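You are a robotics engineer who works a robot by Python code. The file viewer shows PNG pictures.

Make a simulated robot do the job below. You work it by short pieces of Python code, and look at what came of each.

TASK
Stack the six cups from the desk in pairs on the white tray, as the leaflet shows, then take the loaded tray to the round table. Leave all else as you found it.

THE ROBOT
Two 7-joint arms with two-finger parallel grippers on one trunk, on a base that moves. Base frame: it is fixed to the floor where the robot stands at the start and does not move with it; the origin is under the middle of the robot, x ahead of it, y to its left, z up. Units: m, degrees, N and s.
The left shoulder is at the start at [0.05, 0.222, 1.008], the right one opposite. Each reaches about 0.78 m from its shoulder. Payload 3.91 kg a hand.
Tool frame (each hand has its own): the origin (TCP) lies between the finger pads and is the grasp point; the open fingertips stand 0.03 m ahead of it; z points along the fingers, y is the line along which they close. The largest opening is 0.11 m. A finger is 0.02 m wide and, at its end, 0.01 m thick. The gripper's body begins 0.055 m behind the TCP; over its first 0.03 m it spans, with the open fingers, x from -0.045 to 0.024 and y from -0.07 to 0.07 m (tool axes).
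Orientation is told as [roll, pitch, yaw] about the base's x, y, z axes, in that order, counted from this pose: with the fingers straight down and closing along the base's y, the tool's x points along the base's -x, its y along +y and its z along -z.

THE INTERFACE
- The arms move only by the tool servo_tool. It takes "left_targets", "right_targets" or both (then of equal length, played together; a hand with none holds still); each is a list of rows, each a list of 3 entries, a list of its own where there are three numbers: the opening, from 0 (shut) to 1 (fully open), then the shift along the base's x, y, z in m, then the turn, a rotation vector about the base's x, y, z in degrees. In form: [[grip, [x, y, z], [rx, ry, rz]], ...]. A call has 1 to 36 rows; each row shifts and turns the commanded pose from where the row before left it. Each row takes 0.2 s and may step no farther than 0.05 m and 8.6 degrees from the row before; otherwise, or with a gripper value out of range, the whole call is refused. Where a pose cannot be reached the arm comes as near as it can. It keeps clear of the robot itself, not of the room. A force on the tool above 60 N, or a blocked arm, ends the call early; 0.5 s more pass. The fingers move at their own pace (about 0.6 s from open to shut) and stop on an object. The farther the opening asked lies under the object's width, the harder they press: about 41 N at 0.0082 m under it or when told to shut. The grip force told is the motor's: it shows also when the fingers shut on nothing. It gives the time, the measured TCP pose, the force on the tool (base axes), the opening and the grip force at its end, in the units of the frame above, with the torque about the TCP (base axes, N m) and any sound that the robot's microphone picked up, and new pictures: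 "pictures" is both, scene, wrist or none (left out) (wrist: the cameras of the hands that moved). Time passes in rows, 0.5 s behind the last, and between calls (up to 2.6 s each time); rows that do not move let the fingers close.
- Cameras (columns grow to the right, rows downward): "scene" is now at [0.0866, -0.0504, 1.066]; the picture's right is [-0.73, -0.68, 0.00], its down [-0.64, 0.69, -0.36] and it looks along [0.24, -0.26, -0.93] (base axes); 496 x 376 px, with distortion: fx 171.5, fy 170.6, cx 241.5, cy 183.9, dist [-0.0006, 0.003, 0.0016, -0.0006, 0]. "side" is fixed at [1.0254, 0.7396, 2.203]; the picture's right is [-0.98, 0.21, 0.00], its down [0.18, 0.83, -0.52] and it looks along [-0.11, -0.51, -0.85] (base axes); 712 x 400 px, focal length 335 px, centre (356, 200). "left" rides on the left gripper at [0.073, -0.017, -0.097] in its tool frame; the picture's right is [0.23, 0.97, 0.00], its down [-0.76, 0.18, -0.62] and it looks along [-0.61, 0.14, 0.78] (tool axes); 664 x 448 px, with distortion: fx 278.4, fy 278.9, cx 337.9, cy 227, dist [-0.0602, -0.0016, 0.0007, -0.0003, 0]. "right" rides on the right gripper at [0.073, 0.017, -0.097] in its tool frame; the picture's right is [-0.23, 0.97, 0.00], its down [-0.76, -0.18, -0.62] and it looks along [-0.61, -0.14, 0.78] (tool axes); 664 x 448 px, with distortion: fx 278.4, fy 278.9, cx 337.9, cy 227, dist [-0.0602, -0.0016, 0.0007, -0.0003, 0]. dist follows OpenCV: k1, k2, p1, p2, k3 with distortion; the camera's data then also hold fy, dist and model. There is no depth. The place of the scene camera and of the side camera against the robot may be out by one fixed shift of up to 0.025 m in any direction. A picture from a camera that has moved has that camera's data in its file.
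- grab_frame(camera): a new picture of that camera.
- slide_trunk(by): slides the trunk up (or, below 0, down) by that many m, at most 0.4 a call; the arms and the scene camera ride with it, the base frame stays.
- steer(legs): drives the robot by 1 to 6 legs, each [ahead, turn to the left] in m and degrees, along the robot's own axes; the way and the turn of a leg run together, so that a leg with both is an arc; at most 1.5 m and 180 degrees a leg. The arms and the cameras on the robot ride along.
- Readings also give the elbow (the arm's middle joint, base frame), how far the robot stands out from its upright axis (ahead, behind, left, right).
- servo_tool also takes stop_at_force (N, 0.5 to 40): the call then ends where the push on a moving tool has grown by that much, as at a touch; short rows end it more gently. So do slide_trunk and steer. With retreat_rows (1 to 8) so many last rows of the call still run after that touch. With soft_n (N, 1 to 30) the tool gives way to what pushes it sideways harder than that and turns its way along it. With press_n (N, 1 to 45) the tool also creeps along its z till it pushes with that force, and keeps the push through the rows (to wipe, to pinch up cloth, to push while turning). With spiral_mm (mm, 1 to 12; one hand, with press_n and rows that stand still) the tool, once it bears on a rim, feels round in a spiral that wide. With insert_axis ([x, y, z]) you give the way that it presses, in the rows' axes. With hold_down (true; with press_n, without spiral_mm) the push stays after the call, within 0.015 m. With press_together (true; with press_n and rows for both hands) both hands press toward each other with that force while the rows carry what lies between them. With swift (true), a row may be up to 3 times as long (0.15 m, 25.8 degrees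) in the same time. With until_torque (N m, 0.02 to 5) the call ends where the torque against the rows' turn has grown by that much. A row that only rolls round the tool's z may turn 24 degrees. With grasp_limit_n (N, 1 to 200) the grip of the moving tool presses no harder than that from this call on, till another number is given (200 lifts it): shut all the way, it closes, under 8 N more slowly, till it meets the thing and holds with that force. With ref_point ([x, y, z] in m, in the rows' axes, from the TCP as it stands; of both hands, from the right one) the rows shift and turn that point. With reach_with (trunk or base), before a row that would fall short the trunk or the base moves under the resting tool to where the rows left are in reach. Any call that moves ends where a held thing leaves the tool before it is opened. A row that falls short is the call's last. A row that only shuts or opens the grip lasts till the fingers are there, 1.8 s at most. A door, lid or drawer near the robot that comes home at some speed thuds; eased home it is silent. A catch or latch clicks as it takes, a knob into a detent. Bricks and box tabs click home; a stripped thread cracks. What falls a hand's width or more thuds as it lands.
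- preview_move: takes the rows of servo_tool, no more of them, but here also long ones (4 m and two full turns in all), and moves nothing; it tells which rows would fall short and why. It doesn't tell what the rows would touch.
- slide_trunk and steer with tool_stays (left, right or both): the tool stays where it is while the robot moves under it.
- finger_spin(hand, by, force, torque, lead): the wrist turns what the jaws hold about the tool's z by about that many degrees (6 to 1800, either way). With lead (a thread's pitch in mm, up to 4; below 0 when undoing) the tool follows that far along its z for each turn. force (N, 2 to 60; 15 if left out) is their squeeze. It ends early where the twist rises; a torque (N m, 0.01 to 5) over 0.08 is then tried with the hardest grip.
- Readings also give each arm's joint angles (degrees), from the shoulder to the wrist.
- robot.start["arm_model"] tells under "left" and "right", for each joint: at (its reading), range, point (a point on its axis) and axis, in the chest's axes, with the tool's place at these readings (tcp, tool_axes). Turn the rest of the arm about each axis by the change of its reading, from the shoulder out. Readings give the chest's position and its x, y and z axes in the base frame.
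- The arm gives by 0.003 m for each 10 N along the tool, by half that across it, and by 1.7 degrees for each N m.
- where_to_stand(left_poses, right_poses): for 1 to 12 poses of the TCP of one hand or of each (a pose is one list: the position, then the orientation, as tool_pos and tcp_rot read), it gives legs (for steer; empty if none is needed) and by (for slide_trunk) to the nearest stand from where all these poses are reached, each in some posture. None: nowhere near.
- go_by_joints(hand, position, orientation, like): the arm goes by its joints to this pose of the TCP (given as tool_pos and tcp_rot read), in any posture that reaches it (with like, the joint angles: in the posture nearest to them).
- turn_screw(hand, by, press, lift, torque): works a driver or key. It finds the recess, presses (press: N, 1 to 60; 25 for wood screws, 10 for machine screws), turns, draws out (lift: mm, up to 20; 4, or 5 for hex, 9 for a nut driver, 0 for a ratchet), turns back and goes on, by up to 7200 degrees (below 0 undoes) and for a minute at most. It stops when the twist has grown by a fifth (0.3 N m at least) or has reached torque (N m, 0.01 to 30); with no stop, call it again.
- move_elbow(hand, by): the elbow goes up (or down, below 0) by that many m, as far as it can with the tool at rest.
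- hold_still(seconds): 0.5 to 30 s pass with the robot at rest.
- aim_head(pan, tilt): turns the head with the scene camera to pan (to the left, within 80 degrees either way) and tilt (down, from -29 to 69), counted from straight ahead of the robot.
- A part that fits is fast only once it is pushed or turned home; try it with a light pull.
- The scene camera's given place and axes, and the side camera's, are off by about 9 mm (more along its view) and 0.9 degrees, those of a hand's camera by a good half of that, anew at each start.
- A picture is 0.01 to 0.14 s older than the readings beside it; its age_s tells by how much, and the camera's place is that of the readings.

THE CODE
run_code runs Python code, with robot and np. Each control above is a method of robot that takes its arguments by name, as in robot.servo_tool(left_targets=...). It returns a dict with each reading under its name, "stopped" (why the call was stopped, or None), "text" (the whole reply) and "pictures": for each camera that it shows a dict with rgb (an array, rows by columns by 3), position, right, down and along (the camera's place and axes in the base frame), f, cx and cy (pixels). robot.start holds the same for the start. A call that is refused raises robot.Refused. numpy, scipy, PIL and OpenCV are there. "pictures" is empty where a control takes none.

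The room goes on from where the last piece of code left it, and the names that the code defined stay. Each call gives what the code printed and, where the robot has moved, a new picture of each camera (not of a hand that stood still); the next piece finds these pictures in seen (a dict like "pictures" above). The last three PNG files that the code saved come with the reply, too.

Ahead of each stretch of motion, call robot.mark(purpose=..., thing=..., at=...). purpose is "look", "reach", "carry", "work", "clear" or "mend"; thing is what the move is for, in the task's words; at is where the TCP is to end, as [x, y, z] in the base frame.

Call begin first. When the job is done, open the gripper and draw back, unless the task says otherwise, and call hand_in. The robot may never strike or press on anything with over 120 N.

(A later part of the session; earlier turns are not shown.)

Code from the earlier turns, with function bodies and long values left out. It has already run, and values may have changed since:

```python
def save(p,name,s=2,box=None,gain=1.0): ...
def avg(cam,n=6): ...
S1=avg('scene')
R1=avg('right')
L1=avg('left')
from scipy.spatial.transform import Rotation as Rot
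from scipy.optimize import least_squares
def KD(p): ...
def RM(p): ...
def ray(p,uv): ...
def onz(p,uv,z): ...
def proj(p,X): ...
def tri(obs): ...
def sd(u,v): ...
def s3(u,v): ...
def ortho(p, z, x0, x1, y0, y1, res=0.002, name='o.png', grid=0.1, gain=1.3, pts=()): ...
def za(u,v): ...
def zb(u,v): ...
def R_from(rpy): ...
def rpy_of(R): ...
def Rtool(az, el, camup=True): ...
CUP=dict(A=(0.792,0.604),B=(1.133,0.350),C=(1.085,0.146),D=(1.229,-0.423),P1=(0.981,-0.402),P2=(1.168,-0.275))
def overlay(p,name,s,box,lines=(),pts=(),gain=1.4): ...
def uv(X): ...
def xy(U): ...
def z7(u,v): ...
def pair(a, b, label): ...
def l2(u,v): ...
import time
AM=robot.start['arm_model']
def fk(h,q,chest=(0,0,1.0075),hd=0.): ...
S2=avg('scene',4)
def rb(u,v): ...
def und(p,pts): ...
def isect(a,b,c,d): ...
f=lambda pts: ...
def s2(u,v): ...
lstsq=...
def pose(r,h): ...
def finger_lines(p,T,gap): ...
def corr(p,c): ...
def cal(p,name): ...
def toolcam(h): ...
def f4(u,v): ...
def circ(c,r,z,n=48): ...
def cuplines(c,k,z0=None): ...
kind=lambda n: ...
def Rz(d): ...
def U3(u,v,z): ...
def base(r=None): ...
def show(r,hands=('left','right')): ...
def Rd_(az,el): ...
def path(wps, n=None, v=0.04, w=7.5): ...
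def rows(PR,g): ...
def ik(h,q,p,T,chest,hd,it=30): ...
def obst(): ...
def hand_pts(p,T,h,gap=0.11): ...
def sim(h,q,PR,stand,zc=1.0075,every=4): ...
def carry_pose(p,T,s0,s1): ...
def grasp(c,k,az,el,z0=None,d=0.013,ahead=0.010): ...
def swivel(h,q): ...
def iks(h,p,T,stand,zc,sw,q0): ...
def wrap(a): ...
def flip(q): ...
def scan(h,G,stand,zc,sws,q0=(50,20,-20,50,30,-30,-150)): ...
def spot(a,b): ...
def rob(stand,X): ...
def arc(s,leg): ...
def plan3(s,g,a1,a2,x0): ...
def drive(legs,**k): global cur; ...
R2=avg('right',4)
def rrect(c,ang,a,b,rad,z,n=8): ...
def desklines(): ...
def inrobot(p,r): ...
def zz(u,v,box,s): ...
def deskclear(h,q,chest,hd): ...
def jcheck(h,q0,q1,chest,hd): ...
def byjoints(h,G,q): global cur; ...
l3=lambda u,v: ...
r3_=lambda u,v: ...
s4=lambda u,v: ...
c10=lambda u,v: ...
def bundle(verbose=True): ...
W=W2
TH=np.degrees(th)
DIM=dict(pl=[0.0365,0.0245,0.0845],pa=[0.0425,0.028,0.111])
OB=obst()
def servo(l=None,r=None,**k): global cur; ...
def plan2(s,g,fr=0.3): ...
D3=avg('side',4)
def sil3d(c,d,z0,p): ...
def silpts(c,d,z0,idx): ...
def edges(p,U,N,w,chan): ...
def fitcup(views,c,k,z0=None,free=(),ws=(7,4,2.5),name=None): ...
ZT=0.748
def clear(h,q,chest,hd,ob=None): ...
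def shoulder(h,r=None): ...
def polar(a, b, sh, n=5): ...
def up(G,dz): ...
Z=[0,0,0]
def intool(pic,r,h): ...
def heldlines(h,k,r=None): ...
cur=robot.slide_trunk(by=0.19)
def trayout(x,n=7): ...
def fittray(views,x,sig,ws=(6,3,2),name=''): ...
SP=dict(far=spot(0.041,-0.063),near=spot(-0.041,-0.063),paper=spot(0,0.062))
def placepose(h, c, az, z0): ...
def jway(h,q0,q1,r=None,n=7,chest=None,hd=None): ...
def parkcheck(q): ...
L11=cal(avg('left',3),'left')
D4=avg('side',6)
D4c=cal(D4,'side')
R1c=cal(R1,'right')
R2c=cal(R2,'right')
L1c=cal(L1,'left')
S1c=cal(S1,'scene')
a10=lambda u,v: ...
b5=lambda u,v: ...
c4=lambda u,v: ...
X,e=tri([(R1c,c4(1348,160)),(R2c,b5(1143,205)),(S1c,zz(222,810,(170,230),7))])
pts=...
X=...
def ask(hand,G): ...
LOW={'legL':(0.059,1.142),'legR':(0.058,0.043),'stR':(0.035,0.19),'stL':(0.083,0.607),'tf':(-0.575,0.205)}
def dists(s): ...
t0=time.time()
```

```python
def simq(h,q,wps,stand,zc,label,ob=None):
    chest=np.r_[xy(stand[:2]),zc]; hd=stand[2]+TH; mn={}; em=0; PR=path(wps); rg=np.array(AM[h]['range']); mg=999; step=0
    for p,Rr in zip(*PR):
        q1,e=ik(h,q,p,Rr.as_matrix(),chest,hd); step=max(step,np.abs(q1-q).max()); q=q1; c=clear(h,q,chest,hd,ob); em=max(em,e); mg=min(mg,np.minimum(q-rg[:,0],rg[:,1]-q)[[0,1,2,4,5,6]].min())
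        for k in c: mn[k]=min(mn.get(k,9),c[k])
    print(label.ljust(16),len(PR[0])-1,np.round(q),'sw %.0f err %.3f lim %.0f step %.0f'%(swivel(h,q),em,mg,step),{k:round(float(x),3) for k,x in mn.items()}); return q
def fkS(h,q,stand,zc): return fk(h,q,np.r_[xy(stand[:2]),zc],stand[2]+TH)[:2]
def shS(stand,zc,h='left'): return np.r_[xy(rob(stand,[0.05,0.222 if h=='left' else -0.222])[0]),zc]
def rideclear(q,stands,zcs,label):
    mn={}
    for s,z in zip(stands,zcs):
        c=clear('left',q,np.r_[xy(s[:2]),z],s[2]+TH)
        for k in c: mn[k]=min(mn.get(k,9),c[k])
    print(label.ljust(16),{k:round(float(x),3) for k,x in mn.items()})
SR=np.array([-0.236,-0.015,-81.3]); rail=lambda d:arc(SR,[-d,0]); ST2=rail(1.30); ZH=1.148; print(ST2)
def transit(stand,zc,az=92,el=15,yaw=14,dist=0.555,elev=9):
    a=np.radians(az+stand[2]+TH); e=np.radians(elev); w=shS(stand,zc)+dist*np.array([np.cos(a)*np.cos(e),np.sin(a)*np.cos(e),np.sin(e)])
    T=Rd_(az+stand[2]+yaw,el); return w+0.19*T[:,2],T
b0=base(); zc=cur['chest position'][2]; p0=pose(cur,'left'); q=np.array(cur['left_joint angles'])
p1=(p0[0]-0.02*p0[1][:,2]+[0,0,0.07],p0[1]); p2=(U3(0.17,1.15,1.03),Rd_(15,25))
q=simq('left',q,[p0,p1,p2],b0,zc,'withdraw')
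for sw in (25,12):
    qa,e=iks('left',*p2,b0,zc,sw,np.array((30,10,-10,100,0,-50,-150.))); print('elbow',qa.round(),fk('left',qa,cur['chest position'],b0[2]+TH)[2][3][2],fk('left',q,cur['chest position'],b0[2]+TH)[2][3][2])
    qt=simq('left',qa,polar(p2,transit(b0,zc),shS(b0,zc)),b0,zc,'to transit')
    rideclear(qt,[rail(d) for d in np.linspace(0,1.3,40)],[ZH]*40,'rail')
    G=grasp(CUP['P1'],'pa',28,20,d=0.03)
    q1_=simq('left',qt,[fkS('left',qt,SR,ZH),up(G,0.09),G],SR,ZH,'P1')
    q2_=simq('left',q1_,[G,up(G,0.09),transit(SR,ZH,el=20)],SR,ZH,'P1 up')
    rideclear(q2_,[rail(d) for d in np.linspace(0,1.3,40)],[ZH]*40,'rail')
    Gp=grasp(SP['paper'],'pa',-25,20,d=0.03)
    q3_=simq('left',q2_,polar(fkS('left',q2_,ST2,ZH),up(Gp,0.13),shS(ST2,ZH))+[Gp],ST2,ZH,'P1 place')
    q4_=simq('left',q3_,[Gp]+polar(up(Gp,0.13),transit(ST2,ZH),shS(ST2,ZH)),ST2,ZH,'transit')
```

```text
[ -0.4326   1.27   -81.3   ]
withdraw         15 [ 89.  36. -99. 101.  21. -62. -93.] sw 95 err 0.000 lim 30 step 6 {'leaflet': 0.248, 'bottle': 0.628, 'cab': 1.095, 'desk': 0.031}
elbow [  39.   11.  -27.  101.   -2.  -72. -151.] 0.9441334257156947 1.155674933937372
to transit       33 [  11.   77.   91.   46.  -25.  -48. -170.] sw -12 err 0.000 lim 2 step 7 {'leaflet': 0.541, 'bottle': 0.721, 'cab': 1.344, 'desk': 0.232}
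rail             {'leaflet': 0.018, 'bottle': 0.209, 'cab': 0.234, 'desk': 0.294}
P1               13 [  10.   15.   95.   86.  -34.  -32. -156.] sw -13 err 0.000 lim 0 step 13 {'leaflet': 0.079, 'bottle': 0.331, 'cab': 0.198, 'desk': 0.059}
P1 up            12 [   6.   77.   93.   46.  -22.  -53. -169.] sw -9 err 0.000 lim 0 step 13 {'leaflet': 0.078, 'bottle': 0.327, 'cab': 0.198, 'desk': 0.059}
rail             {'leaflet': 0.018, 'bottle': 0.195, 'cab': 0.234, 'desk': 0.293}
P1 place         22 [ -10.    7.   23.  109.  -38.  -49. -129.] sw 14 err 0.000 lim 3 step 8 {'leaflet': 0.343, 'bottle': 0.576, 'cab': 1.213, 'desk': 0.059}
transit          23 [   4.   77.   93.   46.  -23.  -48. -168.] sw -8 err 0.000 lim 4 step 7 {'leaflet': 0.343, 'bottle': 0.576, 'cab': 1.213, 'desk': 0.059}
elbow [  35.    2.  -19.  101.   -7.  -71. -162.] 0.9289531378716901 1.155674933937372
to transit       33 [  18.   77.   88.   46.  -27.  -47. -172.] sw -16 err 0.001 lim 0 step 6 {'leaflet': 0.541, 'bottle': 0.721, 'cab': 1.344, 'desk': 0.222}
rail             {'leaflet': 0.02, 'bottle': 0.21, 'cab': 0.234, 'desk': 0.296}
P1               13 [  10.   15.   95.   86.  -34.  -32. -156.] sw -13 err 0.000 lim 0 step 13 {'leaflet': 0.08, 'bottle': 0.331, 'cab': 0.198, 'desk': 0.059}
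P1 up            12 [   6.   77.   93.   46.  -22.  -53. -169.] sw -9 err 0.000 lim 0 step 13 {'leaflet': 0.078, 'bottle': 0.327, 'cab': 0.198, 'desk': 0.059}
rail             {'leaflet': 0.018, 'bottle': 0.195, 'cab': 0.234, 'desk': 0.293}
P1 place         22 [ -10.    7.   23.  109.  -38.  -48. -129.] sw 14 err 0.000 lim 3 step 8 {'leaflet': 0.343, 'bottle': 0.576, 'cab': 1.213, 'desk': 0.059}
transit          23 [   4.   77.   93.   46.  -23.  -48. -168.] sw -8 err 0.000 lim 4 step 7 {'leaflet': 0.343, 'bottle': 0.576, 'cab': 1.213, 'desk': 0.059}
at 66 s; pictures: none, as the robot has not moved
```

```python
OB['cups']=np.vstack([circ(SP[k],0.036,z,16) for k in ('far','near') for z in (0.79,0.81,0.834)])
def stretch(c,k,stand,zc,yaw,dp,d,wd=0.579,dz=0.0):
    # grasp at stretch: hand yawed/pitched off the arm line; returns pose and how far the cup is ahead of the TCP
    sh=shS(stand,zc); X=np.r_[c[:2],ZT+DIM[k][2]-d+dz]; v=X-sh
    az=np.degrees(np.arctan2(v[1],v[0]))-TH; el=np.degrees(np.arctan2(-v[2],np.hypot(*v[:2])))
    T=Rd_(az+yaw,el+dp)
    from scipy.optimize import brentq
    ah=brentq(lambda a:np.linalg.norm(X-(a+0.19)*T[:,2]-sh)-wd,-0.2,0.2)
    return (X-ah*T[:,2],T),ah
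def raised(G,stand,zc,ang):
    sh=shS(stand,zc); w=G[0]-0.19*G[1][:,2]-sh; ax=np.cross(w,[0,0,1]); ax/=np.linalg.norm(ax)
    return sh+Rot.from_rotvec(ax*np.radians(ang)).as_matrix()@w+0.19*G[1][:,2],G[1]
q=np.array(cur['left_joint angles']); q=simq('left',q,[p0,p1,p2],b0,zc,'withdraw')
qa,e=iks('left',*p2,b0,zc,30,np.array((30,10,-10,100,0,-50,-150.)))
TR=lambda s,z,el=10:transit(s,z,az=92,el=el,yaw=30,dist=0.565,elev=12)
qt=simq('left',qa,polar(p2,TR(b0,zc),shS(b0,zc)),b0,zc,'to transit')
RS=[rail(d) for d in np.linspace(0,1.3,40)]
rideclear(qt,RS,[ZH]*40,'rail')
G=grasp(CUP['P1'],'pa',45,12,d=0.03)
q1_=simq('left',qt,[fkS('left',qt,SR,ZH),up(G,0.09),G],SR,ZH,'P1')
q2_=simq('left',q1_,[G,up(G,0.09),TR(SR,ZH,12)],SR,ZH,'P1 up'); rideclear(q2_,RS,[ZH]*40,'rail')
Gp=grasp(SP['paper'],'pa',-22,12,d=0.03)
q3_=simq('left',q2_,polar(fkS('left',q2_,ST2,ZH),up(Gp,0.13),shS(ST2,ZH))+[Gp],ST2,ZH,'P1 place')
for n,k,ZL,yaw,dp,wd,hdg,ang in (('P2','pa',0.92,16,0,0.577,-81.3,11),('P2','pa',0.92,10,0,0.579,-86,11),('D','pl',0.90,6,0,0.582,-81.3,12),('D','pl',0.90,10,0,0.583,-78,12)):
    S=np.r_[SR[:2],hdg]; G,ah=stretch(CUP[n],k,S,ZL,yaw,dp,0.008,wd); print('==',n,hdg,'ahead %.3f'%ah,'el %.1f'%np.degrees(np.arcsin(-G[1][2,2])))
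    Hv=raised(G,S,ZL,ang); Ht=carry_pose(*up(Hv,ZH-ZL),S,ST2); print('hover dz',Hv[0][2]-G[0][2])
    q4_=simq('left',q3_,[Gp]+polar(up(Gp,0.13),Ht,shS(ST2,ZH)),ST2,ZH,'to transit')
    rideclear(q4_,RS,[ZH]*40,'rail'); rideclear(q4_,[S]*12,np.linspace(ZH,ZL,12),'trunk down')
    q5_=simq('left',q4_,[Hv,raised(G,S,ZL,ang/2),G],S,ZL,'descend')
    q6_=simq('left',q5_,[G,raised(G,S,ZL,ang/2),Hv],S,ZL,'lift')
    el=np.degrees(np.arcsin(-G[1][2,2]))
    Gn=grasp(SP['paper' if n=='P2' else 'near'],k,-22,el,z0=0.785,d=0.008,ahead=ah)
    q7_=simq('left',q6_,polar(Ht,up(Gn,0.12),shS(ST2,ZH))+[Gn],ST2,ZH,'nest')
```

```text
withdraw         15 [ 89.  36. -99. 101.  21. -62. -93.] sw 95 err 0.000 lim 30 step 6 {'leaflet': 0.248, 'bottle': 0.628, 'cups': 0.018, 'cab': 1.095, 'desk': 0.031}
to transit       34 [  15.   83.   86.   39.  -48.  -48. -151.] sw -12 err 0.000 lim 21 step 7 {'leaflet': 0.541, 'bottle': 0.721, 'cups': 0.253, 'cab': 1.344, 'desk': 0.238}
rail             {'leaflet': 0.049, 'bottle': 0.246, 'cups': 0.226, 'cab': 0.234, 'desk': 0.326}
P1               14 [   9.   19.   85.   74.  -77.  -43. -108.] sw -9 err 0.000 lim 14 step 12 {'leaflet': 0.097, 'bottle': 0.337, 'cups': 0.717, 'cab': 0.188, 'desk': 0.049}
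P1 up            14 [  18.   83.   84.   40.  -48.  -50. -152.] sw -13 err 0.000 lim 13 step 12 {'leaflet': 0.102, 'bottle': 0.335, 'cups': 0.717, 'cab': 0.18, 'desk': 0.049}
rail             {'leaflet': 0.05, 'bottle': 0.242, 'cups': 0.226, 'cab': 0.234, 'desk': 0.326}
P1 place         23 [  -7.   -2.   28.  105.  -57.  -37. -121.] sw 1 err 0.000 lim 16 step 8 {'leaflet': 0.342, 'bottle': 0.583, 'cups': 0.026, 'cab': 1.213, 'desk': 0.049}
== P2 -81.3 ahead 0.027 el 5.1
hover dz 0.11060100326379096
to transit       24 [   7.   82.  100.   29.  -54.  -31. -147.] sw -17 err 0.000 lim 20 step 9 {'leaflet': 0.342, 'bottle': 0.571, 'cups': 0.026, 'cab': 1.213, 'desk': 0.049}
rail             {'leaflet': 0.045, 'bottle': 0.198, 'cups': 0.222, 'cab': 0.234, 'desk': 0.322}
trunk down       {'leaflet': 0.065, 'bottle': 0.216, 'cups': 0.733, 'cab': 0.234, 'desk': 0.094}
descend          5 [   2.   71.  104.   29.  -68.  -23. -129.] sw -16 err 0.000 lim 25 step 5 {'leaflet': 0.084, 'bottle': 0.208, 'cups': 0.727, 'cab': 0.234, 'desk': 0.037}
lift             5 [   8.   82.  100.   29.  -54.  -30. -147.] sw -17 err 0.000 lim 25 step 6 {'leaflet': 0.085, 'bottle': 0.208, 'cups': 0.727, 'cab': 0.234, 'desk': 0.037}
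nest             24 [ -10.   -1.   24.  115.  -60.  -42. -120.] sw 4 err 0.000 lim 20 step 9 {'leaflet': 0.363, 'bottle': 0.585, 'cups': 0.051, 'cab': 1.22, 'desk': 0.095}
== P2 -86 ahead 0.026 el 5.0
hover dz 0.11098458336206496
to transit       25 [   2.   89.  147.   27.  -67.  -18. -172.] sw -60 err 0.009 lim 0 step 21 {'leaflet': 0.342, 'bottle': 0.575, 'cups': 0.026, 'cab': 1.213, 'desk': 0.049}
rail             {'leaflet': 0.082, 'bottle': 0.202, 'cups': 0.259, 'cab': 0.234, 'desk': 0.343}
trunk down       {'leaflet': 0.093, 'bottle': 0.213, 'cups': 0.724, 'cab': 0.216, 'desk': 0.121}
descend          5 [  -3.   77.  147.   27.  -70.   -9. -162.] sw -52 err 0.009 lim 0 step 7 {'leaflet': 0.11, 'bottle': 0.205, 'cups': 0.716, 'cab': 0.216, 'desk': 0.058}
lift             5 [   2.   89.  147.   27.  -67.  -18. -172.] sw -60 err 0.009 lim 0 step 8 {'leaflet': 0.11, 'bottle': 0.205, 'cups': 0.716, 'cab': 0.216, 'desk': 0.058}
nest             25 [ -11.    2.   22.  114.  -60.  -44. -117.] sw 8 err 0.009 lim 0 step 21 {'leaflet': 0.362, 'bottle': 0.589, 'cups': 0.051, 'cab': 1.219, 'desk': 0.095}
== D -81.3 ahead 0.028 el 5.5
hover dz 0.12166681259808876
to transit       22 [  19.   85.   57.   23.  -11.  -26. -155.] sw 14 err 0.000 lim 12 step 10 {'leaflet': 0.342, 'bottle': 0.549, 'cups': 0.026, 'cab': 1.213, 'desk': 0.049}
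rail             {'leaflet': 0.062, 'bottle': 0.203, 'cups': 0.238, 'cab': 0.234, 'desk': 0.338}
trunk down       {'leaflet': 0.072, 'bottle': 0.36, 'cups': 0.753, 'cab': 0.234, 'desk': 0.09}
descend          6 [  15.   72.   76.   23.  -35.  -14. -146.] sw -1 err 0.000 lim 17 step 6 {'leaflet': 0.088, 'bottle': 0.358, 'cups': 0.753, 'cab': 0.234, 'desk': 0.027}
lift             6 [  21.   85.   56.   23.  -12.  -26. -155.] sw 13 err 0.000 lim 16 step 5 {'leaflet': 0.089, 'bottle': 0.358, 'cups': 0.754, 'cab': 0.234, 'desk': 0.027}
nest             25 [   5.   10.   -3.   94.  -69.  -64. -102.] sw 13 err 0.000 lim 16 step 8 {'leaflet': 0.274, 'bottle': 0.489, 'cups': 0.025, 'cab': 1.102, 'desk': 0.073}
== D -78 ahead 0.028 el 5.5
hover dz 0.12187560391887531
to transit       21 [  59.   83.    9.   22.  -17.  -29. -142.] sw 22 err 0.000 lim 18 step 21 {'leaflet': 0.342, 'bottle': 0.543, 'cups': 0.026, 'cab': 1.213, 'desk': 0.049}
rail             {'leaflet': 0.067, 'bottle': 0.204, 'cups': 0.243, 'cab': 0.217, 'desk': 0.343}
trunk down       {'leaflet': 0.065, 'bottle': 0.36, 'cups': 0.746, 'cab': 0.247, 'desk': 0.095}
descend          6 [  16.   75.   40.   22.  -32.  -22. -115.] sw 32 err 0.000 lim 30 step 14 {'leaflet': 0.077, 'bottle': 0.358, 'cups': 0.736, 'cab': 0.247, 'desk': 0.031}
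lift             6 [  58.   84.    4.   22.  -14.  -29. -140.] sw 28 err 0.000 lim 32 step 12 {'leaflet': 0.073, 'bottle': 0.358, 'cups': 0.736, 'cab': 0.247, 'desk': 0.031}
nest             24 [  7.  20. -13.  94. -62. -73. -98.] sw 27 err 0.000 lim 32 step 18 {'leaflet': 0.274, 'bottle': 0.484, 'cups': 0.025, 'cab': 1.102, 'desk': 0.073}
at 66 s; pictures: none, as the robot has not moved
```

```python
p2=(U3(0.24,1.0,1.06),Rd_(25,15))
q=np.array(cur['left_joint angles']); q=simq('left',q,[p0,p1,p2],b0,zc,'withdraw'); e0=fk('left',q,cur['chest position'],b0[2]+TH)[2][3][2]
for sw in (45,30):
    qa,e=iks('left',*p2,b0,zc,sw,np.array((30,10,-10,100,0,-50,-150.))); print(sw,qa.round(),'by',fk('left',qa,cur['chest position'],b0[2]+TH)[2][3][2]-e0)
    qq=qa.copy()
    for i,hh in enumerate(np.linspace(b0[2],-81,25)):
        S=np.r_[b0[:2],hh]; ch=np.r_[xy(S[:2]),ZH]; qq,e=ik('left',qq,*p2,ch,hh+TH)
        if i%6==0: print('   ',round(hh),qq.round(),'sw %.0f e %.3f'%(swivel('left',qq),e),{k:round(float(x),3) for k,x in clear('left',qq,ch,hh+TH).items()})
    qt=simq('left',qq,[p2,TR(S,ZH)],S,ZH,'to transit'); rideclear(qt,RS,[ZH]*40,'rail')
```

```text
withdraw         12 [ 86.   0. -96.  72.  12. -79. -86.] sw 93 err 0.000 lim 23 step 10 {'leaflet': 0.248, 'bottle': 0.57, 'cups': 0.018, 'cab': 1.095, 'desk': 0.031}
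45 [  60.   -6.  -57.   72.  -21.  -77. -115.] by -0.1166514709802422
    17 [  61.   -6.  -57.   73.  -19.  -78. -116.] sw 45 e 0.000 {'leaflet': 0.373, 'bottle': 0.57, 'cups': 0.202, 'cab': 1.187, 'desk': 0.242}
    -8 [  51.   24.  -45.  101.  -19.  -94. -118.] sw 47 e 0.000 {'leaflet': 0.373, 'bottle': 0.57, 'cups': 0.203, 'cab': 1.188, 'desk': 0.187}
    -32 [  25.   58.  -21.  124.  -10. -105. -109.] sw 62 e 0.000 {'leaflet': 0.373, 'bottle': 0.57, 'cups': 0.203, 'cab': 1.187, 'desk': 0.205}
    -57 [ -41.   46.   54.  139.   -7.  -98. -114.] sw 59 e 0.000 {'leaflet': 0.373, 'bottle': 0.57, 'cups': 0.203, 'cab': 1.187, 'desk': 0.192}
    -81 [ -56.    8.   89.  139.    3.  -78. -123.] sw 57 e 0.000 {'leaflet': 0.373, 'bottle': 0.57, 'cups': 0.203, 'cab': 1.102, 'desk': 0.211}
to transit       11 [ -66.   78.  128.   39.  -18.  -56. -136.] sw 29 err 0.000 lim 0 step 15 {'leaflet': 0.369, 'bottle': 0.511, 'cups': 0.203, 'cab': 1.102, 'desk': 0.205}
rail             {'leaflet': 0.06, 'bottle': 0.246, 'cups': 0.236, 'cab': 0.234, 'desk': 0.334}
30 [  53.  -12.  -46.   72.  -30.  -73. -123.] by -0.1412492091858959
    17 [  55.  -12.  -46.   73.  -29.  -74. -124.] sw 30 e 0.000 {'leaflet': 0.373, 'bottle': 0.57, 'cups': 0.202, 'cab': 1.187, 'desk': 0.226}
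    -8 [  43.   15.  -32.  101.  -30.  -89. -129.] sw 31 e 0.000 {'leaflet': 0.373, 'bottle': 0.57, 'cups': 0.189, 'cab': 1.188, 'desk': 0.158}
    -32 [  19.   39.   -5.  124.  -24.  -99. -129.] sw 39 e 0.000 {'leaflet': 0.373, 'bottle': 0.57, 'cups': 0.187, 'cab': 1.188, 'desk': 0.135}
    -57 [ -23.   35.   50.  139.  -15.  -94. -132.] sw 40 e 0.000 {'leaflet': 0.373, 'bottle': 0.57, 'cups': 0.181, 'cab': 1.187, 'desk': 0.131}
    -81 [ -39.    8.   93.  139.    0.  -79. -140.] sw 39 e 0.000 {'leaflet': 0.373, 'bottle': 0.57, 'cups': 0.169, 'cab': 1.102, 'desk': 0.155}
to transit       11 [ -57.   79.  125.   39.  -23.  -55. -139.] sw 22 err 0.000 lim 9 step 15 {'leaflet': 0.369, 'bottle': 0.511, 'cups': 0.162, 'cab': 1.102, 'desk': 0.146}
rail             {'leaflet': 0.054, 'bottle': 0.246, 'cups': 0.231, 'cab': 0.234, 'desk': 0.33}
at 66 s; pictures: none, as the robot has not moved
```

```python
pl=path([p0,p1,p2]); rl=[[0.86,Z,Z]]+rows(pl,(0.86,1.0)); rl[1][0]=rl[2][0]=rl[3][0]=0.86
print(robot.preview_move(left_targets=rl)['text'])
robot.mark(purpose="clear",thing="second plastic cup on the white tray",at=p2[0].round(3).tolist())
servo(rl)
G=grasp(CUP['P1'],'pa',45,12,d=0.03)
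robot.mark(purpose="reach",thing="first paper cup",at=G[0].round(3).tolist())
cur=robot.move_elbow(hand='left',by=-0.17); show(cur,('left',)); print(swivel('left',cur['left_joint angles']))
qq=np.array(cur['left_joint angles']); pp=pose(cur,'left')
for i,hh in enumerate(np.linspace(b0[2],-81,25)):
    S=np.r_[b0[:2],hh]; ch=np.r_[xy(S[:2]),ZH]; qq,e=ik('left',qq,*pp,ch,hh+TH)
    if i%6==0: print('   ',round(hh),qq.round(),'sw %.0f e %.3f'%(swivel('left',qq),e),{k:round(float(x),3) for k,x in clear('left',qq,ch,hh+TH).items()})
qt=simq('left',qq,[pp,TR(S,ZH)],S,ZH,'to transit'); rideclear(qt,RS,[ZH]*40,'rail')
q1_=simq('left',qt,[fkS('left',qt,SR,ZH),up(G,0.09),G],SR,ZH,'P1')
```

```text
every row is in reach
t 69.1 stopped None base(desk) [-0.3778  0.8501 17.157 ] chest z 1.1628 out [0.676, 0.293, 0.293, 0.563]
  left xyz [0.6137 0.4682 1.061 ] uv [0.2406 1.0005] az,el [25.2 15.3] ytilt -0.1 gap 0.1101 grip 0.1 F [0.2, -0.7, -0.3]
     q [86.3, -0.3, -95.1, 71.4, 12.5, -78.9, -86.9] elbow uvz [-0.1072  1.1441  1.1414]
  ** left joints allow a turn about the tool's z of [120.0, -240.0]
  ** stops so far 2
t 70.9 stopped None base(desk) [-0.3777  0.85   17.157 ] chest z 1.1629 out [0.676, 0.293, 0.293, 0.563]
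  left xyz [0.6136 0.4675 1.0617] uv [0.2404 0.9998] az,el [25.3 15.6] ytilt -0.2 gap 0.1101 grip 0.0 F [-0.4, 0.7, -0.2]
     q [48.1, -18.3, -35.9, 71.1, -39.1, -68.4, -130.6] elbow uvz [-0.1576  1.0404  0.9924]
  ** stops so far 2
15.552042860090163
    17 [  50.  -19.  -35.   72.  -38.  -70. -132.] sw 16 e 0.000 {'leaflet': 0.373, 'bottle': 0.57, 'cups': 0.198, 'cab': 1.187, 'desk': 0.221}
    -8 [  38.    4.  -21.  101.  -38.  -83. -140.] sw 15 e 0.000 {'leaflet': 0.373, 'bottle': 0.57, 'cups': 0.168, 'cab': 1.187, 'desk': 0.148}
    -32 [  20.   22.    5.  124.  -34.  -91. -145.] sw 19 e 0.000 {'leaflet': 0.373, 'bottle': 0.57, 'cups': 0.147, 'cab': 1.187, 'desk': 0.104}
    -57 [  -7.   24.   50.  139.  -22.  -90. -150.] sw 21 e 0.000 {'leaflet': 0.373, 'bottle': 0.57, 'cups': 0.13, 'cab': 1.187, 'desk': 0.093}
    -81 [ -22.   11.   98.  138.   -2.  -80. -158.] sw 21 e 0.000 {'leaflet': 0.373, 'bottle': 0.57, 'cups': 0.116, 'cab': 1.102, 'desk': 0.108}
to transit       11 [ -33.   81.  115.   40.  -33.  -53. -144.] sw 8 err 0.000 lim 14 step 15 {'leaflet': 0.368, 'bottle': 0.511, 'cups': 0.085, 'cab': 1.102, 'desk': 0.101}
rail             {'leaflet': 0.048, 'bottle': 0.246, 'cups': 0.225, 'cab': 0.234, 'desk': 0.325}
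P1               14 [-20.  28.  57.  74. -47. -69. -91.] sw 40 err 0.000 lim 28 step 12 {'leaflet': -0.001, 'bottle': 0.337, 'cups': 0.651, 'cab': 0.226, 'desk': 0.049}
at 71 s; pictures: scene, left, side
```

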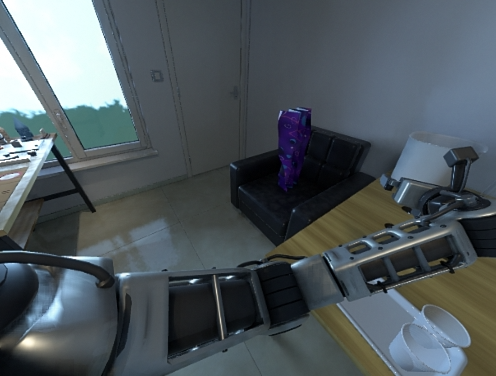

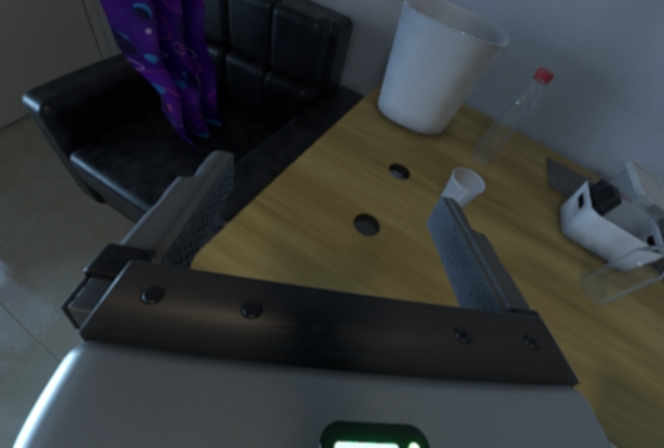

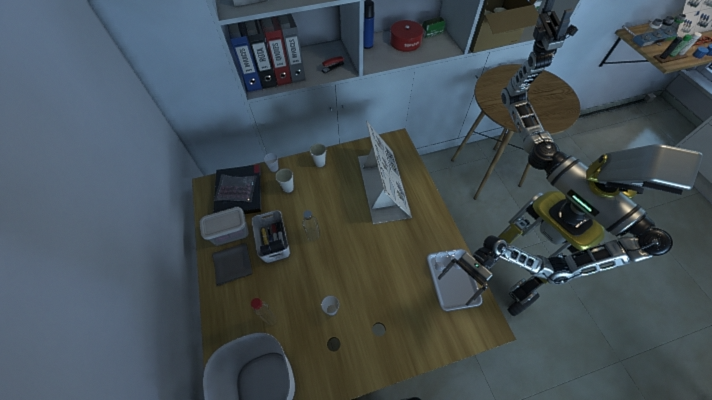

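```python
for az in (88,84,80,74):
    TT=transit(S,ZH,az=az,el=10,yaw=30,dist=0.565,elev=12)
    print('az',az); qt=simq('left',qq,[pp,TT],S,ZH,'to transit'); rideclear(qt,RS,[ZH]*40,'rail')
    for gaz in (45,30):
        G=grasp(CUP['P1'],'pa',gaz,12,d=0.03)
        q1_=simq('left',qt,[fkS('left',qt,SR,ZH),up(G,0.09),G],SR,ZH,'P1 az%d'%gaz)
print('no tool_stays')
for az in (92,86):
    TT=transit(b0,ZH,az=az,el=10,yaw=30,dist=0.565,elev=12)
    qt=simq('left',np.array(cur['left_joint angles']),polar(pp,TT,shS(b0,ZH)),b0,ZH,'to transit'); rideclear(qt,RS,[ZH]*40,'rail')
    G=grasp(CUP['P1'],'pa',45,12,d=0.03); q1_=simq('left',qt,[fkS('left',qt,SR,ZH),up(G,0.09),G],SR,ZH,'P1')
```

```text
az 88
to transit       11 [ -28.   82.  102.   40.  -27.  -54. -141.] sw 17 err 0.000 lim 14 step 15 {'leaflet': 0.353, 'bottle': 0.474, 'cups': 0.08, 'cab': 1.102, 'desk': 0.101}
rail             {'leaflet': 0.051, 'bottle': 0.246, 'cups': 0.228, 'cab': 0.234, 'desk': 0.328}
P1 az45          14 [-19.  28.  57.  74. -47. -68. -92.] sw 38 err 0.000 lim 31 step 12 {'leaflet': 0.004, 'bottle': 0.351, 'cups': 0.654, 'cab': 0.226, 'desk': 0.049}
P1 az30          14 [ -19.   18.   68.   82.  -48.  -46. -103.] sw 30 err 0.000 lim 31 step 13 {'leaflet': 0.004, 'bottle': 0.337, 'cups': 0.648, 'cab': 0.234, 'desk': 0.049}
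az 84
to transit       12 [ -24.   84.   88.   40.  -21.  -55. -137.] sw 26 err 0.000 lim 14 step 14 {'leaflet': 0.336, 'bottle': 0.44, 'cups': 0.076, 'cab': 1.102, 'desk': 0.1}
rail             {'leaflet': 0.057, 'bottle': 0.247, 'cups': 0.234, 'cab': 0.234, 'desk': 0.332}
P1 az45          14 [-18.  27.  59.  74. -49. -67. -93.] sw 36 err 0.000 lim 34 step 12 {'leaflet': 0.008, 'bottle': 0.351, 'cups': 0.659, 'cab': 0.226, 'desk': 0.049}
P1 az30          14 [ -17.   17.   69.   82.  -49.  -45. -105.] sw 28 err 0.000 lim 32 step 13 {'leaflet': 0.009, 'bottle': 0.337, 'cups': 0.654, 'cab': 0.234, 'desk': 0.049}
az 80
to transit       12 [ -21.   86.   75.   40.  -13.  -56. -133.] sw 36 err 0.000 lim 14 step 14 {'leaflet': 0.315, 'bottle': 0.404, 'cups': 0.072, 'cab': 1.093, 'desk': 0.099}
rail             {'leaflet': 0.066, 'bottle': 0.248, 'cups': 0.243, 'cab': 0.222, 'desk': 0.34}
P1 az45          14 [-16.  26.  60.  74. -50. -66. -94.] sw 33 err 0.000 lim 36 step 13 {'leaflet': 0.015, 'bottle': 0.351, 'cups': 0.666, 'cab': 0.222, 'desk': 0.049}
P1 az30          14 [ -15.   17.   71.   82.  -50.  -43. -107.] sw 25 err 0.000 lim 32 step 13 {'leaflet': 0.016, 'bottle': 0.337, 'cups': 0.662, 'cab': 0.222, 'desk': 0.049}
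az 74
to transit       13 [ -18.   91.   55.   40.    0.  -57. -126.] sw 55 err 0.000 lim 14 step 13 {'leaflet': 0.278, 'bottle': 0.356, 'cups': 0.065, 'cab': 1.035, 'desk': 0.098}
rail             {'leaflet': 0.089, 'bottle': 0.252, 'cups': 0.264, 'cab': 0.164, 'desk': 0.343}
P1 az45          14 [-13.  25.  63.  74. -54. -63. -96.] sw 28 err 0.000 lim 35 step 13 {'leaflet': 0.029, 'bottle': 0.351, 'cups': 0.682, 'cab': 0.164, 'desk': 0.048}
P1 az30          14 [ -11.   15.   75.   82.  -52.  -40. -111.] sw 18 err 0.000 lim 29 step 14 {'leaflet': 0.031, 'bottle': 0.337, 'cups': 0.68, 'cab': 0.164, 'desk': 0.049}
no tool_stays
to transit       39 [  32.   82.   76.   39.  -53.  -46. -153.] sw -18 err 0.000 lim 4 step 8 {'leaflet': 0.373, 'bottle': 0.57, 'cups': 0.198, 'cab': 1.187, 'desk': 0.22}
rail             {'leaflet': 0.052, 'bottle': 0.246, 'cups': 0.229, 'cab': 0.234, 'desk': 0.328}
P1               14 [  19.   19.   95.   74.  -88.  -33. -110.] sw -26 err 0.000 lim 7 step 12 {'leaflet': 0.119, 'bottle': 0.337, 'cups': 0.717, 'cab': 0.124, 'desk': 0.049}
to transit       37 [  35.   81.   58.   39.  -42.  -50. -148.] sw -4 err 0.000 lim 4 step 7 {'leaflet': 0.373, 'bottle': 0.57, 'cups': 0.198, 'cab': 1.187, 'desk': 0.22}
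rail             {'leaflet': 0.048, 'bottle': 0.247, 'cups': 0.224, 'cab': 0.234, 'desk': 0.325}
P1               14 [  18.   19.   94.   74.  -86.  -34. -110.] sw -24 err 0.000 lim 8 step 12 {'leaflet': 0.121, 'bottle': 0.351, 'cups': 0.717, 'cab': 0.133, 'desk': 0.049}
at 71 s; pictures: none, as the robot has not moved
```

```python
for hm in (-10,-20,-30):
    qq=np.array(cur['left_joint angles'])
    for hh in np.linspace(b0[2],hm,12):
        S=np.r_[b0[:2],hh]; qq,e=ik('left',qq,*pp,np.r_[xy(S[:2]),ZH],hh+TH)
    TT=transit(S,ZH,az=90,el=10,yaw=30,dist=0.565,elev=12); print(hm,qq.round(),uv(TT[0]))
    qt=simq('left',qq,polar(pp,TT,shS(S,ZH)),S,ZH,'to transit'); rideclear(qt,RS,[ZH]*40,'rail')
    G=grasp(CUP['P1'],'pa',42,12,d=0.03); q1_=simq('left',qt,[fkS('left',qt,SR,ZH),up(G,0.09),G],SR,ZH,'P1')
```

```text
-10 [  37.    5.  -19.  103.  -38.  -84. -141.] [-0.26   1.782]
to transit       29 [  31.   82.   71.   39.  -48.  -48. -151.] sw -12 err 0.000 lim 21 step 6 {'leaflet': 0.373, 'bottle': 0.57, 'cups': 0.165, 'cab': 1.187, 'desk': 0.142}
rail             {'leaflet': 0.049, 'bottle': 0.246, 'cups': 0.226, 'cab': 0.234, 'desk': 0.326}
P1               14 [  21.   18.   98.   76.  -85.  -28. -115.] sw -28 err 0.000 lim 6 step 12 {'leaflet': 0.118, 'bottle': 0.345, 'cups': 0.717, 'cab': 0.13, 'desk': 0.049}
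-20 [  30.   14.  -10.  113.  -37.  -88. -143.] [-0.1004  1.7471]
to transit       25 [  28.   82.   73.   39.  -48.  -48. -151.] sw -11 err 0.000 lim 21 step 5 {'leaflet': 0.373, 'bottle': 0.57, 'cups': 0.155, 'cab': 1.187, 'desk': 0.122}
rail             {'leaflet': 0.049, 'bottle': 0.246, 'cups': 0.226, 'cab': 0.234, 'desk': 0.326}
P1               14 [  19.   18.   96.   76.  -83.  -30. -114.] sw -25 err 0.000 lim 7 step 12 {'leaflet': 0.115, 'bottle': 0.345, 'cups': 0.717, 'cab': 0.14, 'desk': 0.049}
-30 [  22.   21.    2.  122.  -34.  -91. -145.] [0.0508 1.685 ]
to transit       22 [  24.   82.   75.   39.  -46.  -49. -150.] sw -9 err 0.000 lim 21 step 6 {'leaflet': 0.373, 'bottle': 0.57, 'cups': 0.148, 'cab': 1.187, 'desk': 0.107}
rail             {'leaflet': 0.048, 'bottle': 0.246, 'cups': 0.226, 'cab': 0.234, 'desk': 0.326}
P1               14 [  16.   17.   93.   76.  -80.  -32. -114.] sw -20 err 0.000 lim 9 step 12 {'leaflet': 0.11, 'bottle': 0.345, 'cups': 0.717, 'cab': 0.156, 'desk': 0.049}
at 71 s; pictures: none, as the robot has not moved
```

```python
robot.mark(purpose="reach",thing="first paper cup",at=G[0].round(3).tolist())
cur=robot.slide_trunk(by=-0.014)
drive([[0.0,-33-base()[2]]],tool_stays='left')
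S=base(); ZH=cur['chest position'][2]
TT=transit(S,ZH,az=90,el=10,yaw=30,dist=0.565,elev=12); wp=polar(pose(cur,'left'),TT,shoulder('left'))
qt=simq('left',np.array(cur['left_joint angles']),wp,S,ZH,'to transit'); rideclear(qt,RS,[ZH]*40,'rail')
q1_=simq('left',qt,[fkS('left',qt,SR,ZH),up(G,0.09),G],SR,ZH,'P1')
rl=rows(path(wp),1.0); t=robot.preview_move(left_targets=rl)['text']; print(t)
if t.startswith('every') and qt[0]>5: servo(rl); print(swivel('left',cur['left_joint angles']))
```

```text
t 79.7 stopped None base(desk) [ -0.3781   0.8508 -33.143 ] chest z 1.1482 out [0.51, 0.293, 0.524, 0.563]
  left xyz [0.6129 0.4711 1.0485] uv [0.2401 1.0035] az,el [25.4 15.1] ytilt 0.2 gap 0.1101 grip 0.0 F [0.3, -0.6, -0.3]
     q [15.4, 22.5, 6.3, 124.5, -34.1, -89.0, -141.8] elbow uvz [-0.0757  1.0631  0.8894]
  right xyz [-0.1141 -0.1509  1.6342] uv [-0.5427  0.4533] az,el [-37.9 -76.9] ytilt 5.6 gap 0.0974 grip 0.1 F [-0.5, -0.1, -0.9]
     q [80.0, 114.3, -4.2, 112.0, -2.4, -21.7, -93.9] elbow uvz [-0.7047  0.4749  1.1888]
  ** stops so far 2
to transit       21 [  20.   82.   78.   39.  -45.  -49. -150.] sw -8 err 0.000 lim 21 step 7 {'leaflet': 0.372, 'bottle': 0.57, 'cups': 0.148, 'cab': 1.19, 'desk': 0.103}
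rail             {'leaflet': 0.048, 'bottle': 0.246, 'cups': 0.225, 'cab': 0.234, 'desk': 0.325}
P1               14 [  13.   17.   91.   76.  -78.  -35. -113.] sw -16 err 0.000 lim 11 step 12 {'leaflet': 0.106, 'bottle': 0.345, 'cups': 0.717, 'cab': 0.171, 'desk': 0.049}
every row is in reach
t 84.2 stopped None base(desk) [ -0.3781   0.8508 -33.143 ] chest z 1.148 out [0.293, 0.293, 0.997, 0.563]
  left xyz [0.4085 1.1114 1.2303] uv [0.0973 1.6603] az,el [86.7 10.1] ytilt 0.2 gap 0.1101 grip 0.0 F [0.3, 0.1, -0.3]
     q [19.8, 81.9, 77.0, 39.7, -44.3, -49.1, -149.1] elbow uvz [-0.046   1.255   1.1263]
  ** left joints allow a turn about the tool's z of [20.0, -330.0]
  ** stops so far 2
-7.0773764767537175
at 84 s; pictures: scene, right, left, side
```

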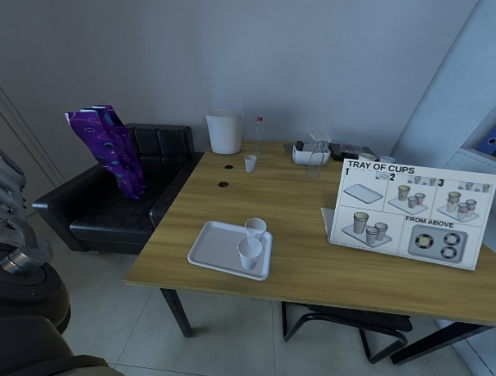

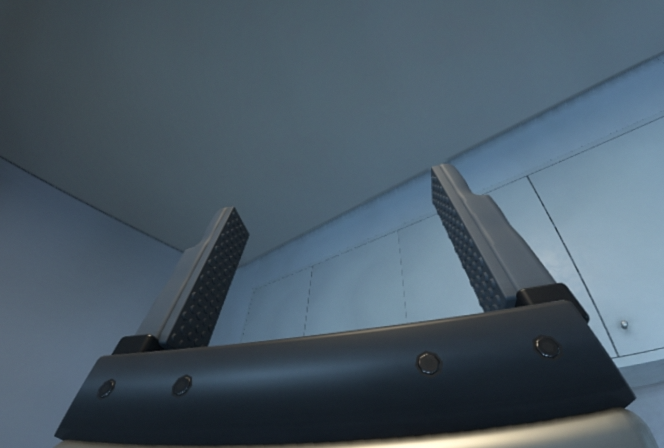

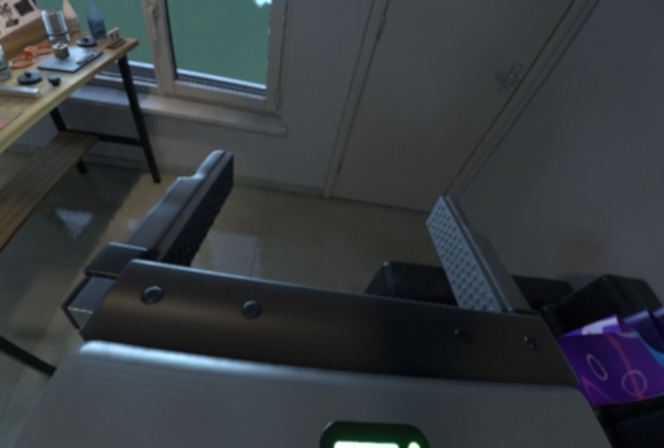

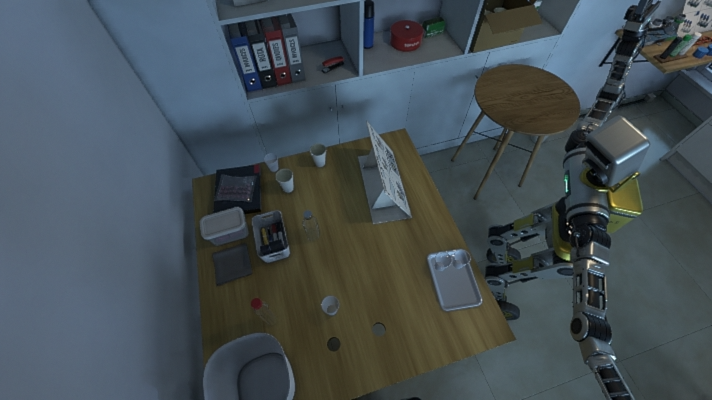

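```python
def plan_ta(s,g):
    L=lambda x:[[0.0,x[0]],[x[1],x[2]]]
    def f(x):
        q=s
        for l in L(x): q=arc(q,l)
        return (q-g)*[1,1,0.01]
    return [[float(a),float(b)] for a,b in L(least_squares(f,[g[2]-s[2],0.4,0]).x)]
legs=plan_ta(base(),rail(0.42)); print(legs,rail(0.42))
drive(legs)
def railerr():
    b=base(); n=np.array([-np.sin(np.radians(SR[2])),np.cos(np.radians(SR[2]))]); return 'left of rail %.4f, to go %.3f, heading %.2f'%((b[:2]-SR[:2])@n,-(b[:2]-SR[:2])@[n[1],-n[0]],b[2]-SR[2])
print(railerr())
S12=cal(avg('scene',4),'scene'); L12=cal(avg('left',3),'left')
pts=[U3(0.058,0.029,0),U3(0.058,0.057,0),U3(0.049,0.185,0.03),U3(0.046,0.205,0.373),U3(0,0,ZT),U3(-0.584,0.202,0),U3(-0.582,-0.186,0)]
overlay(S12,'a.png',3,(0,0,496,376),[np.linspace(U3(-0.8,-0.316,0),U3(0.6,-0.316,0),30)]+[l for n in ('P1','P2','D') for l in cuplines(CUP[n],kind(n))],pts)
```

```text
[[0.0, -45.77576297535564], [0.45751042825887456, -2.3812636648650494]] [ -0.2995   0.4002 -81.3   ]
t 89.3 stopped None base(desk) [ -0.2978   0.4097 -80.543 ] chest z 1.1477 out [0.293, 0.293, 0.996, 0.563]
  left xyz [1.0299 0.1074 1.2298] uv [0.6207 0.6019] az,el [38.8 10. ] ytilt 0.2 gap 0.1101 grip 0.1 F [-0.3, 0.3, 0.2]
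     q [19.8, 81.7, 76.8, 40.1, -44.3, -49.3, -149.1] elbow uvz [0.2284 0.4358 1.13  ]
  right xyz [-0.2548 -0.3579  1.6343] uv [-0.7024  0.2605] az,el [-84.5 -76.9] ytilt 5.8 gap 0.0974 grip 0.1 F [0.5, -0.1, 0.3]
     q [79.9, 114.3, -4.1, 112.0, -2.5, -21.7, -93.8] elbow uvz [-0.7956  0.3913  1.1887]
  ** stops so far 2
left of rail 0.0032, to go 0.429, heading 0.76
at 89 s; pictures: scene, right, left, side, a.png
```

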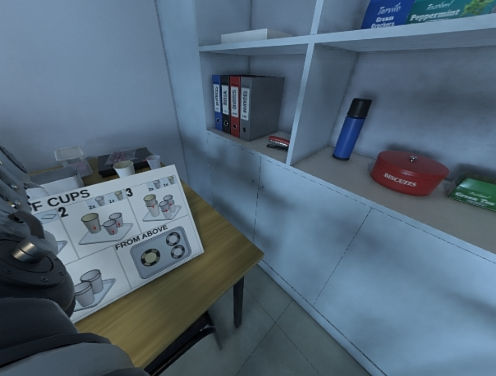

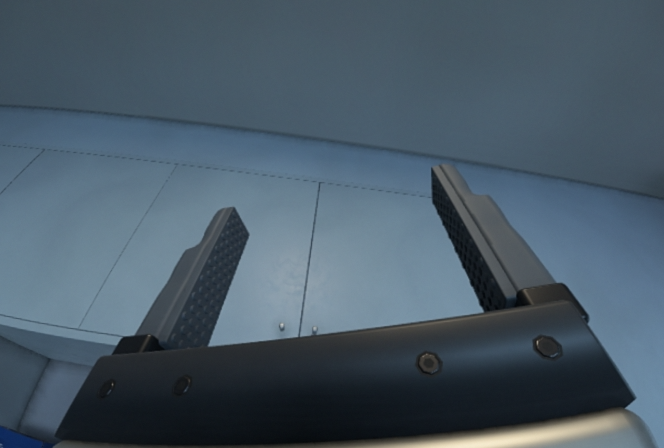

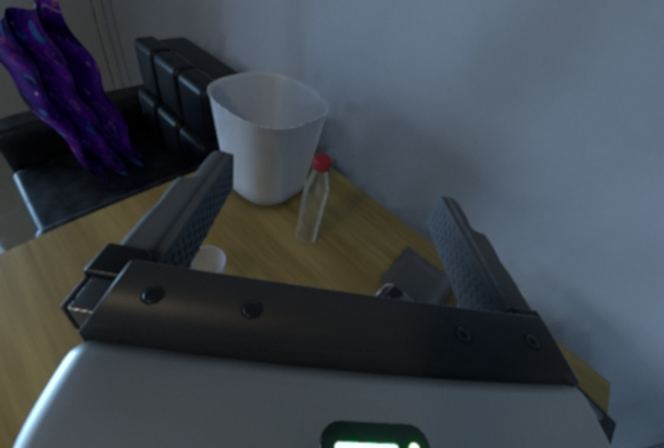

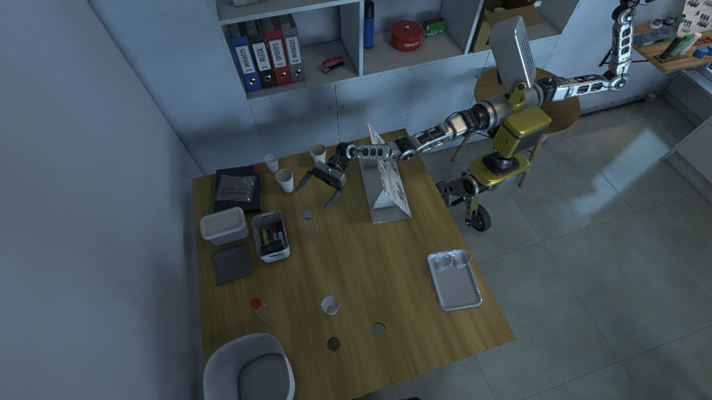

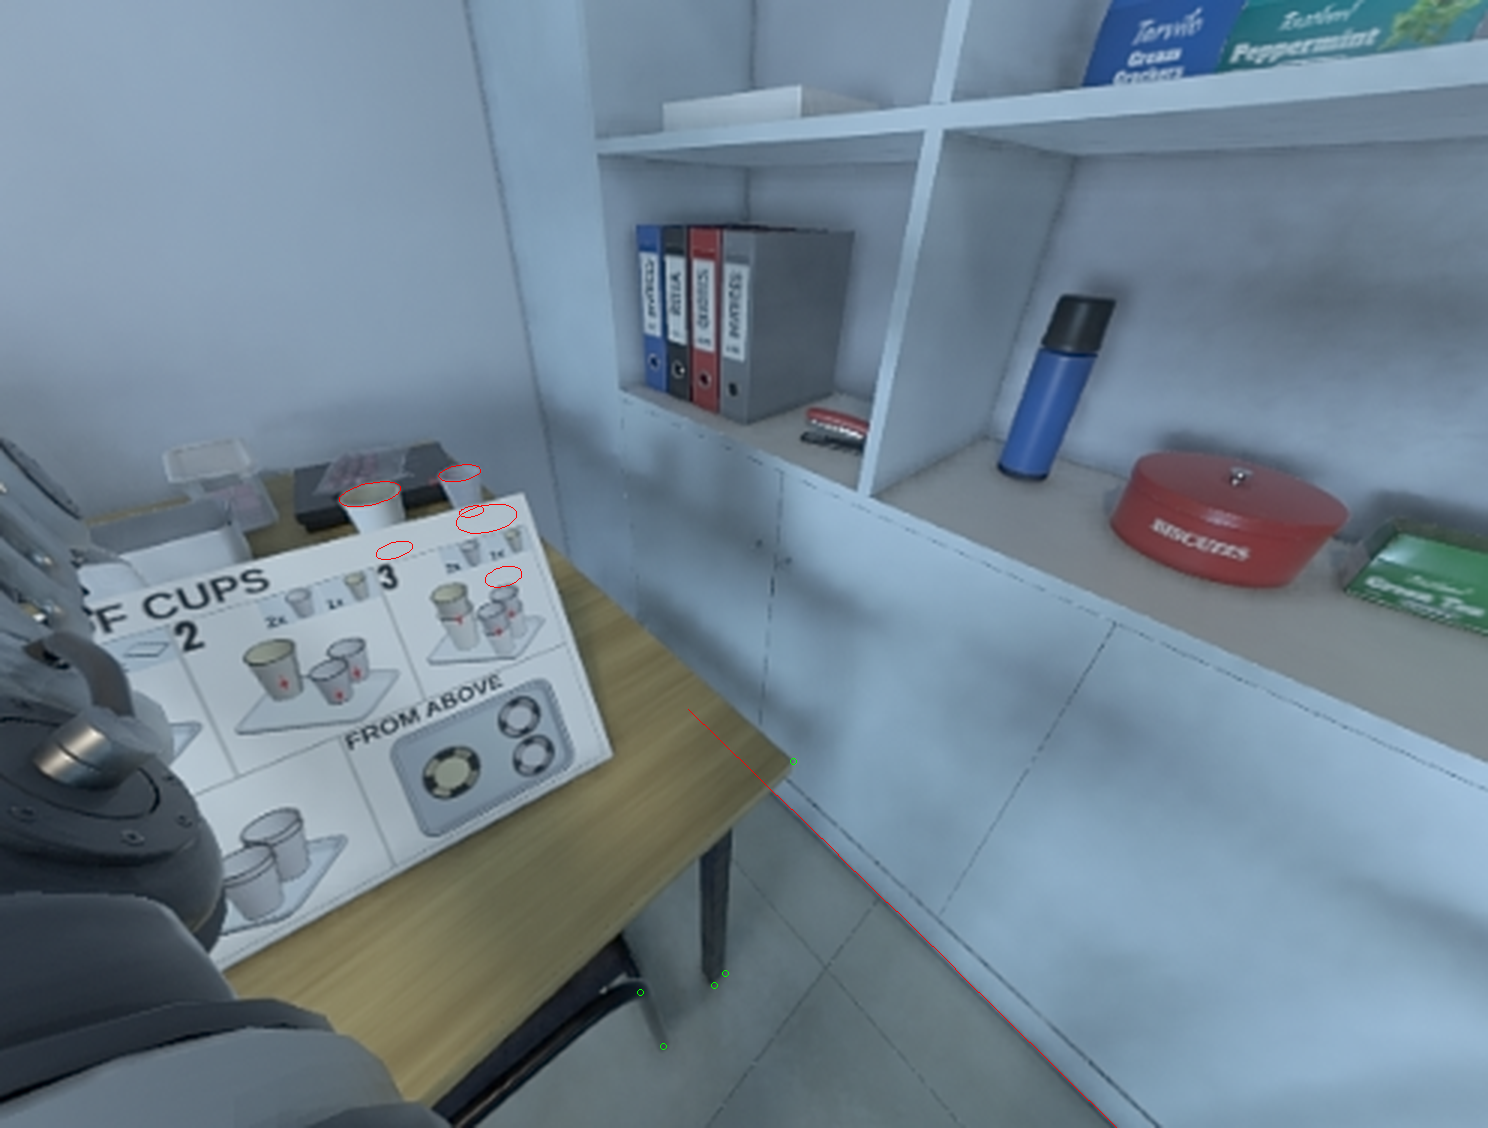

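```python
legs=plan2(base(),rail(0.25),fr=0.5)+[[0.246,0.0]]; print(legs)
drive(legs); print(railerr())
```

```text
[[0.089621973489946, -3.1614790080036608], [0.089621973489946, 2.4044523678275183], [0.246, 0.0]]
t 92.8 stopped None base(desk) [ -0.2333  -0.0162 -81.343 ] chest z 1.1493 out [0.293, 0.293, 0.996, 0.563]
  left xyz [ 1.1375 -0.3224  1.2311] uv [0.687  0.1638] az,el [38.1 10. ] ytilt 0.2 gap 0.1101 grip 0.1 F [0.0, 0.4, -0.4]
     q [19.8, 81.7, 76.8, 40.0, -44.3, -49.3, -149.1] elbow uvz [0.2891 0.0044 1.1275]
  right xyz [-0.1546 -0.7665  1.6345] uv [-0.6414 -0.1557] az,el [-85.3 -76.8] ytilt 5.9 gap 0.0974 grip 0.0 F [-0.8, -0.4, 0.2]
     q [79.9, 114.3, -4.1, 112.0, -2.5, -21.7, -93.8] elbow uvz [-0.7338 -0.021   1.1879]
  ** stops so far 2
left of rail 0.0025, to go -0.002, heading -0.04
at 93 s; pictures: scene, right, left, side
```

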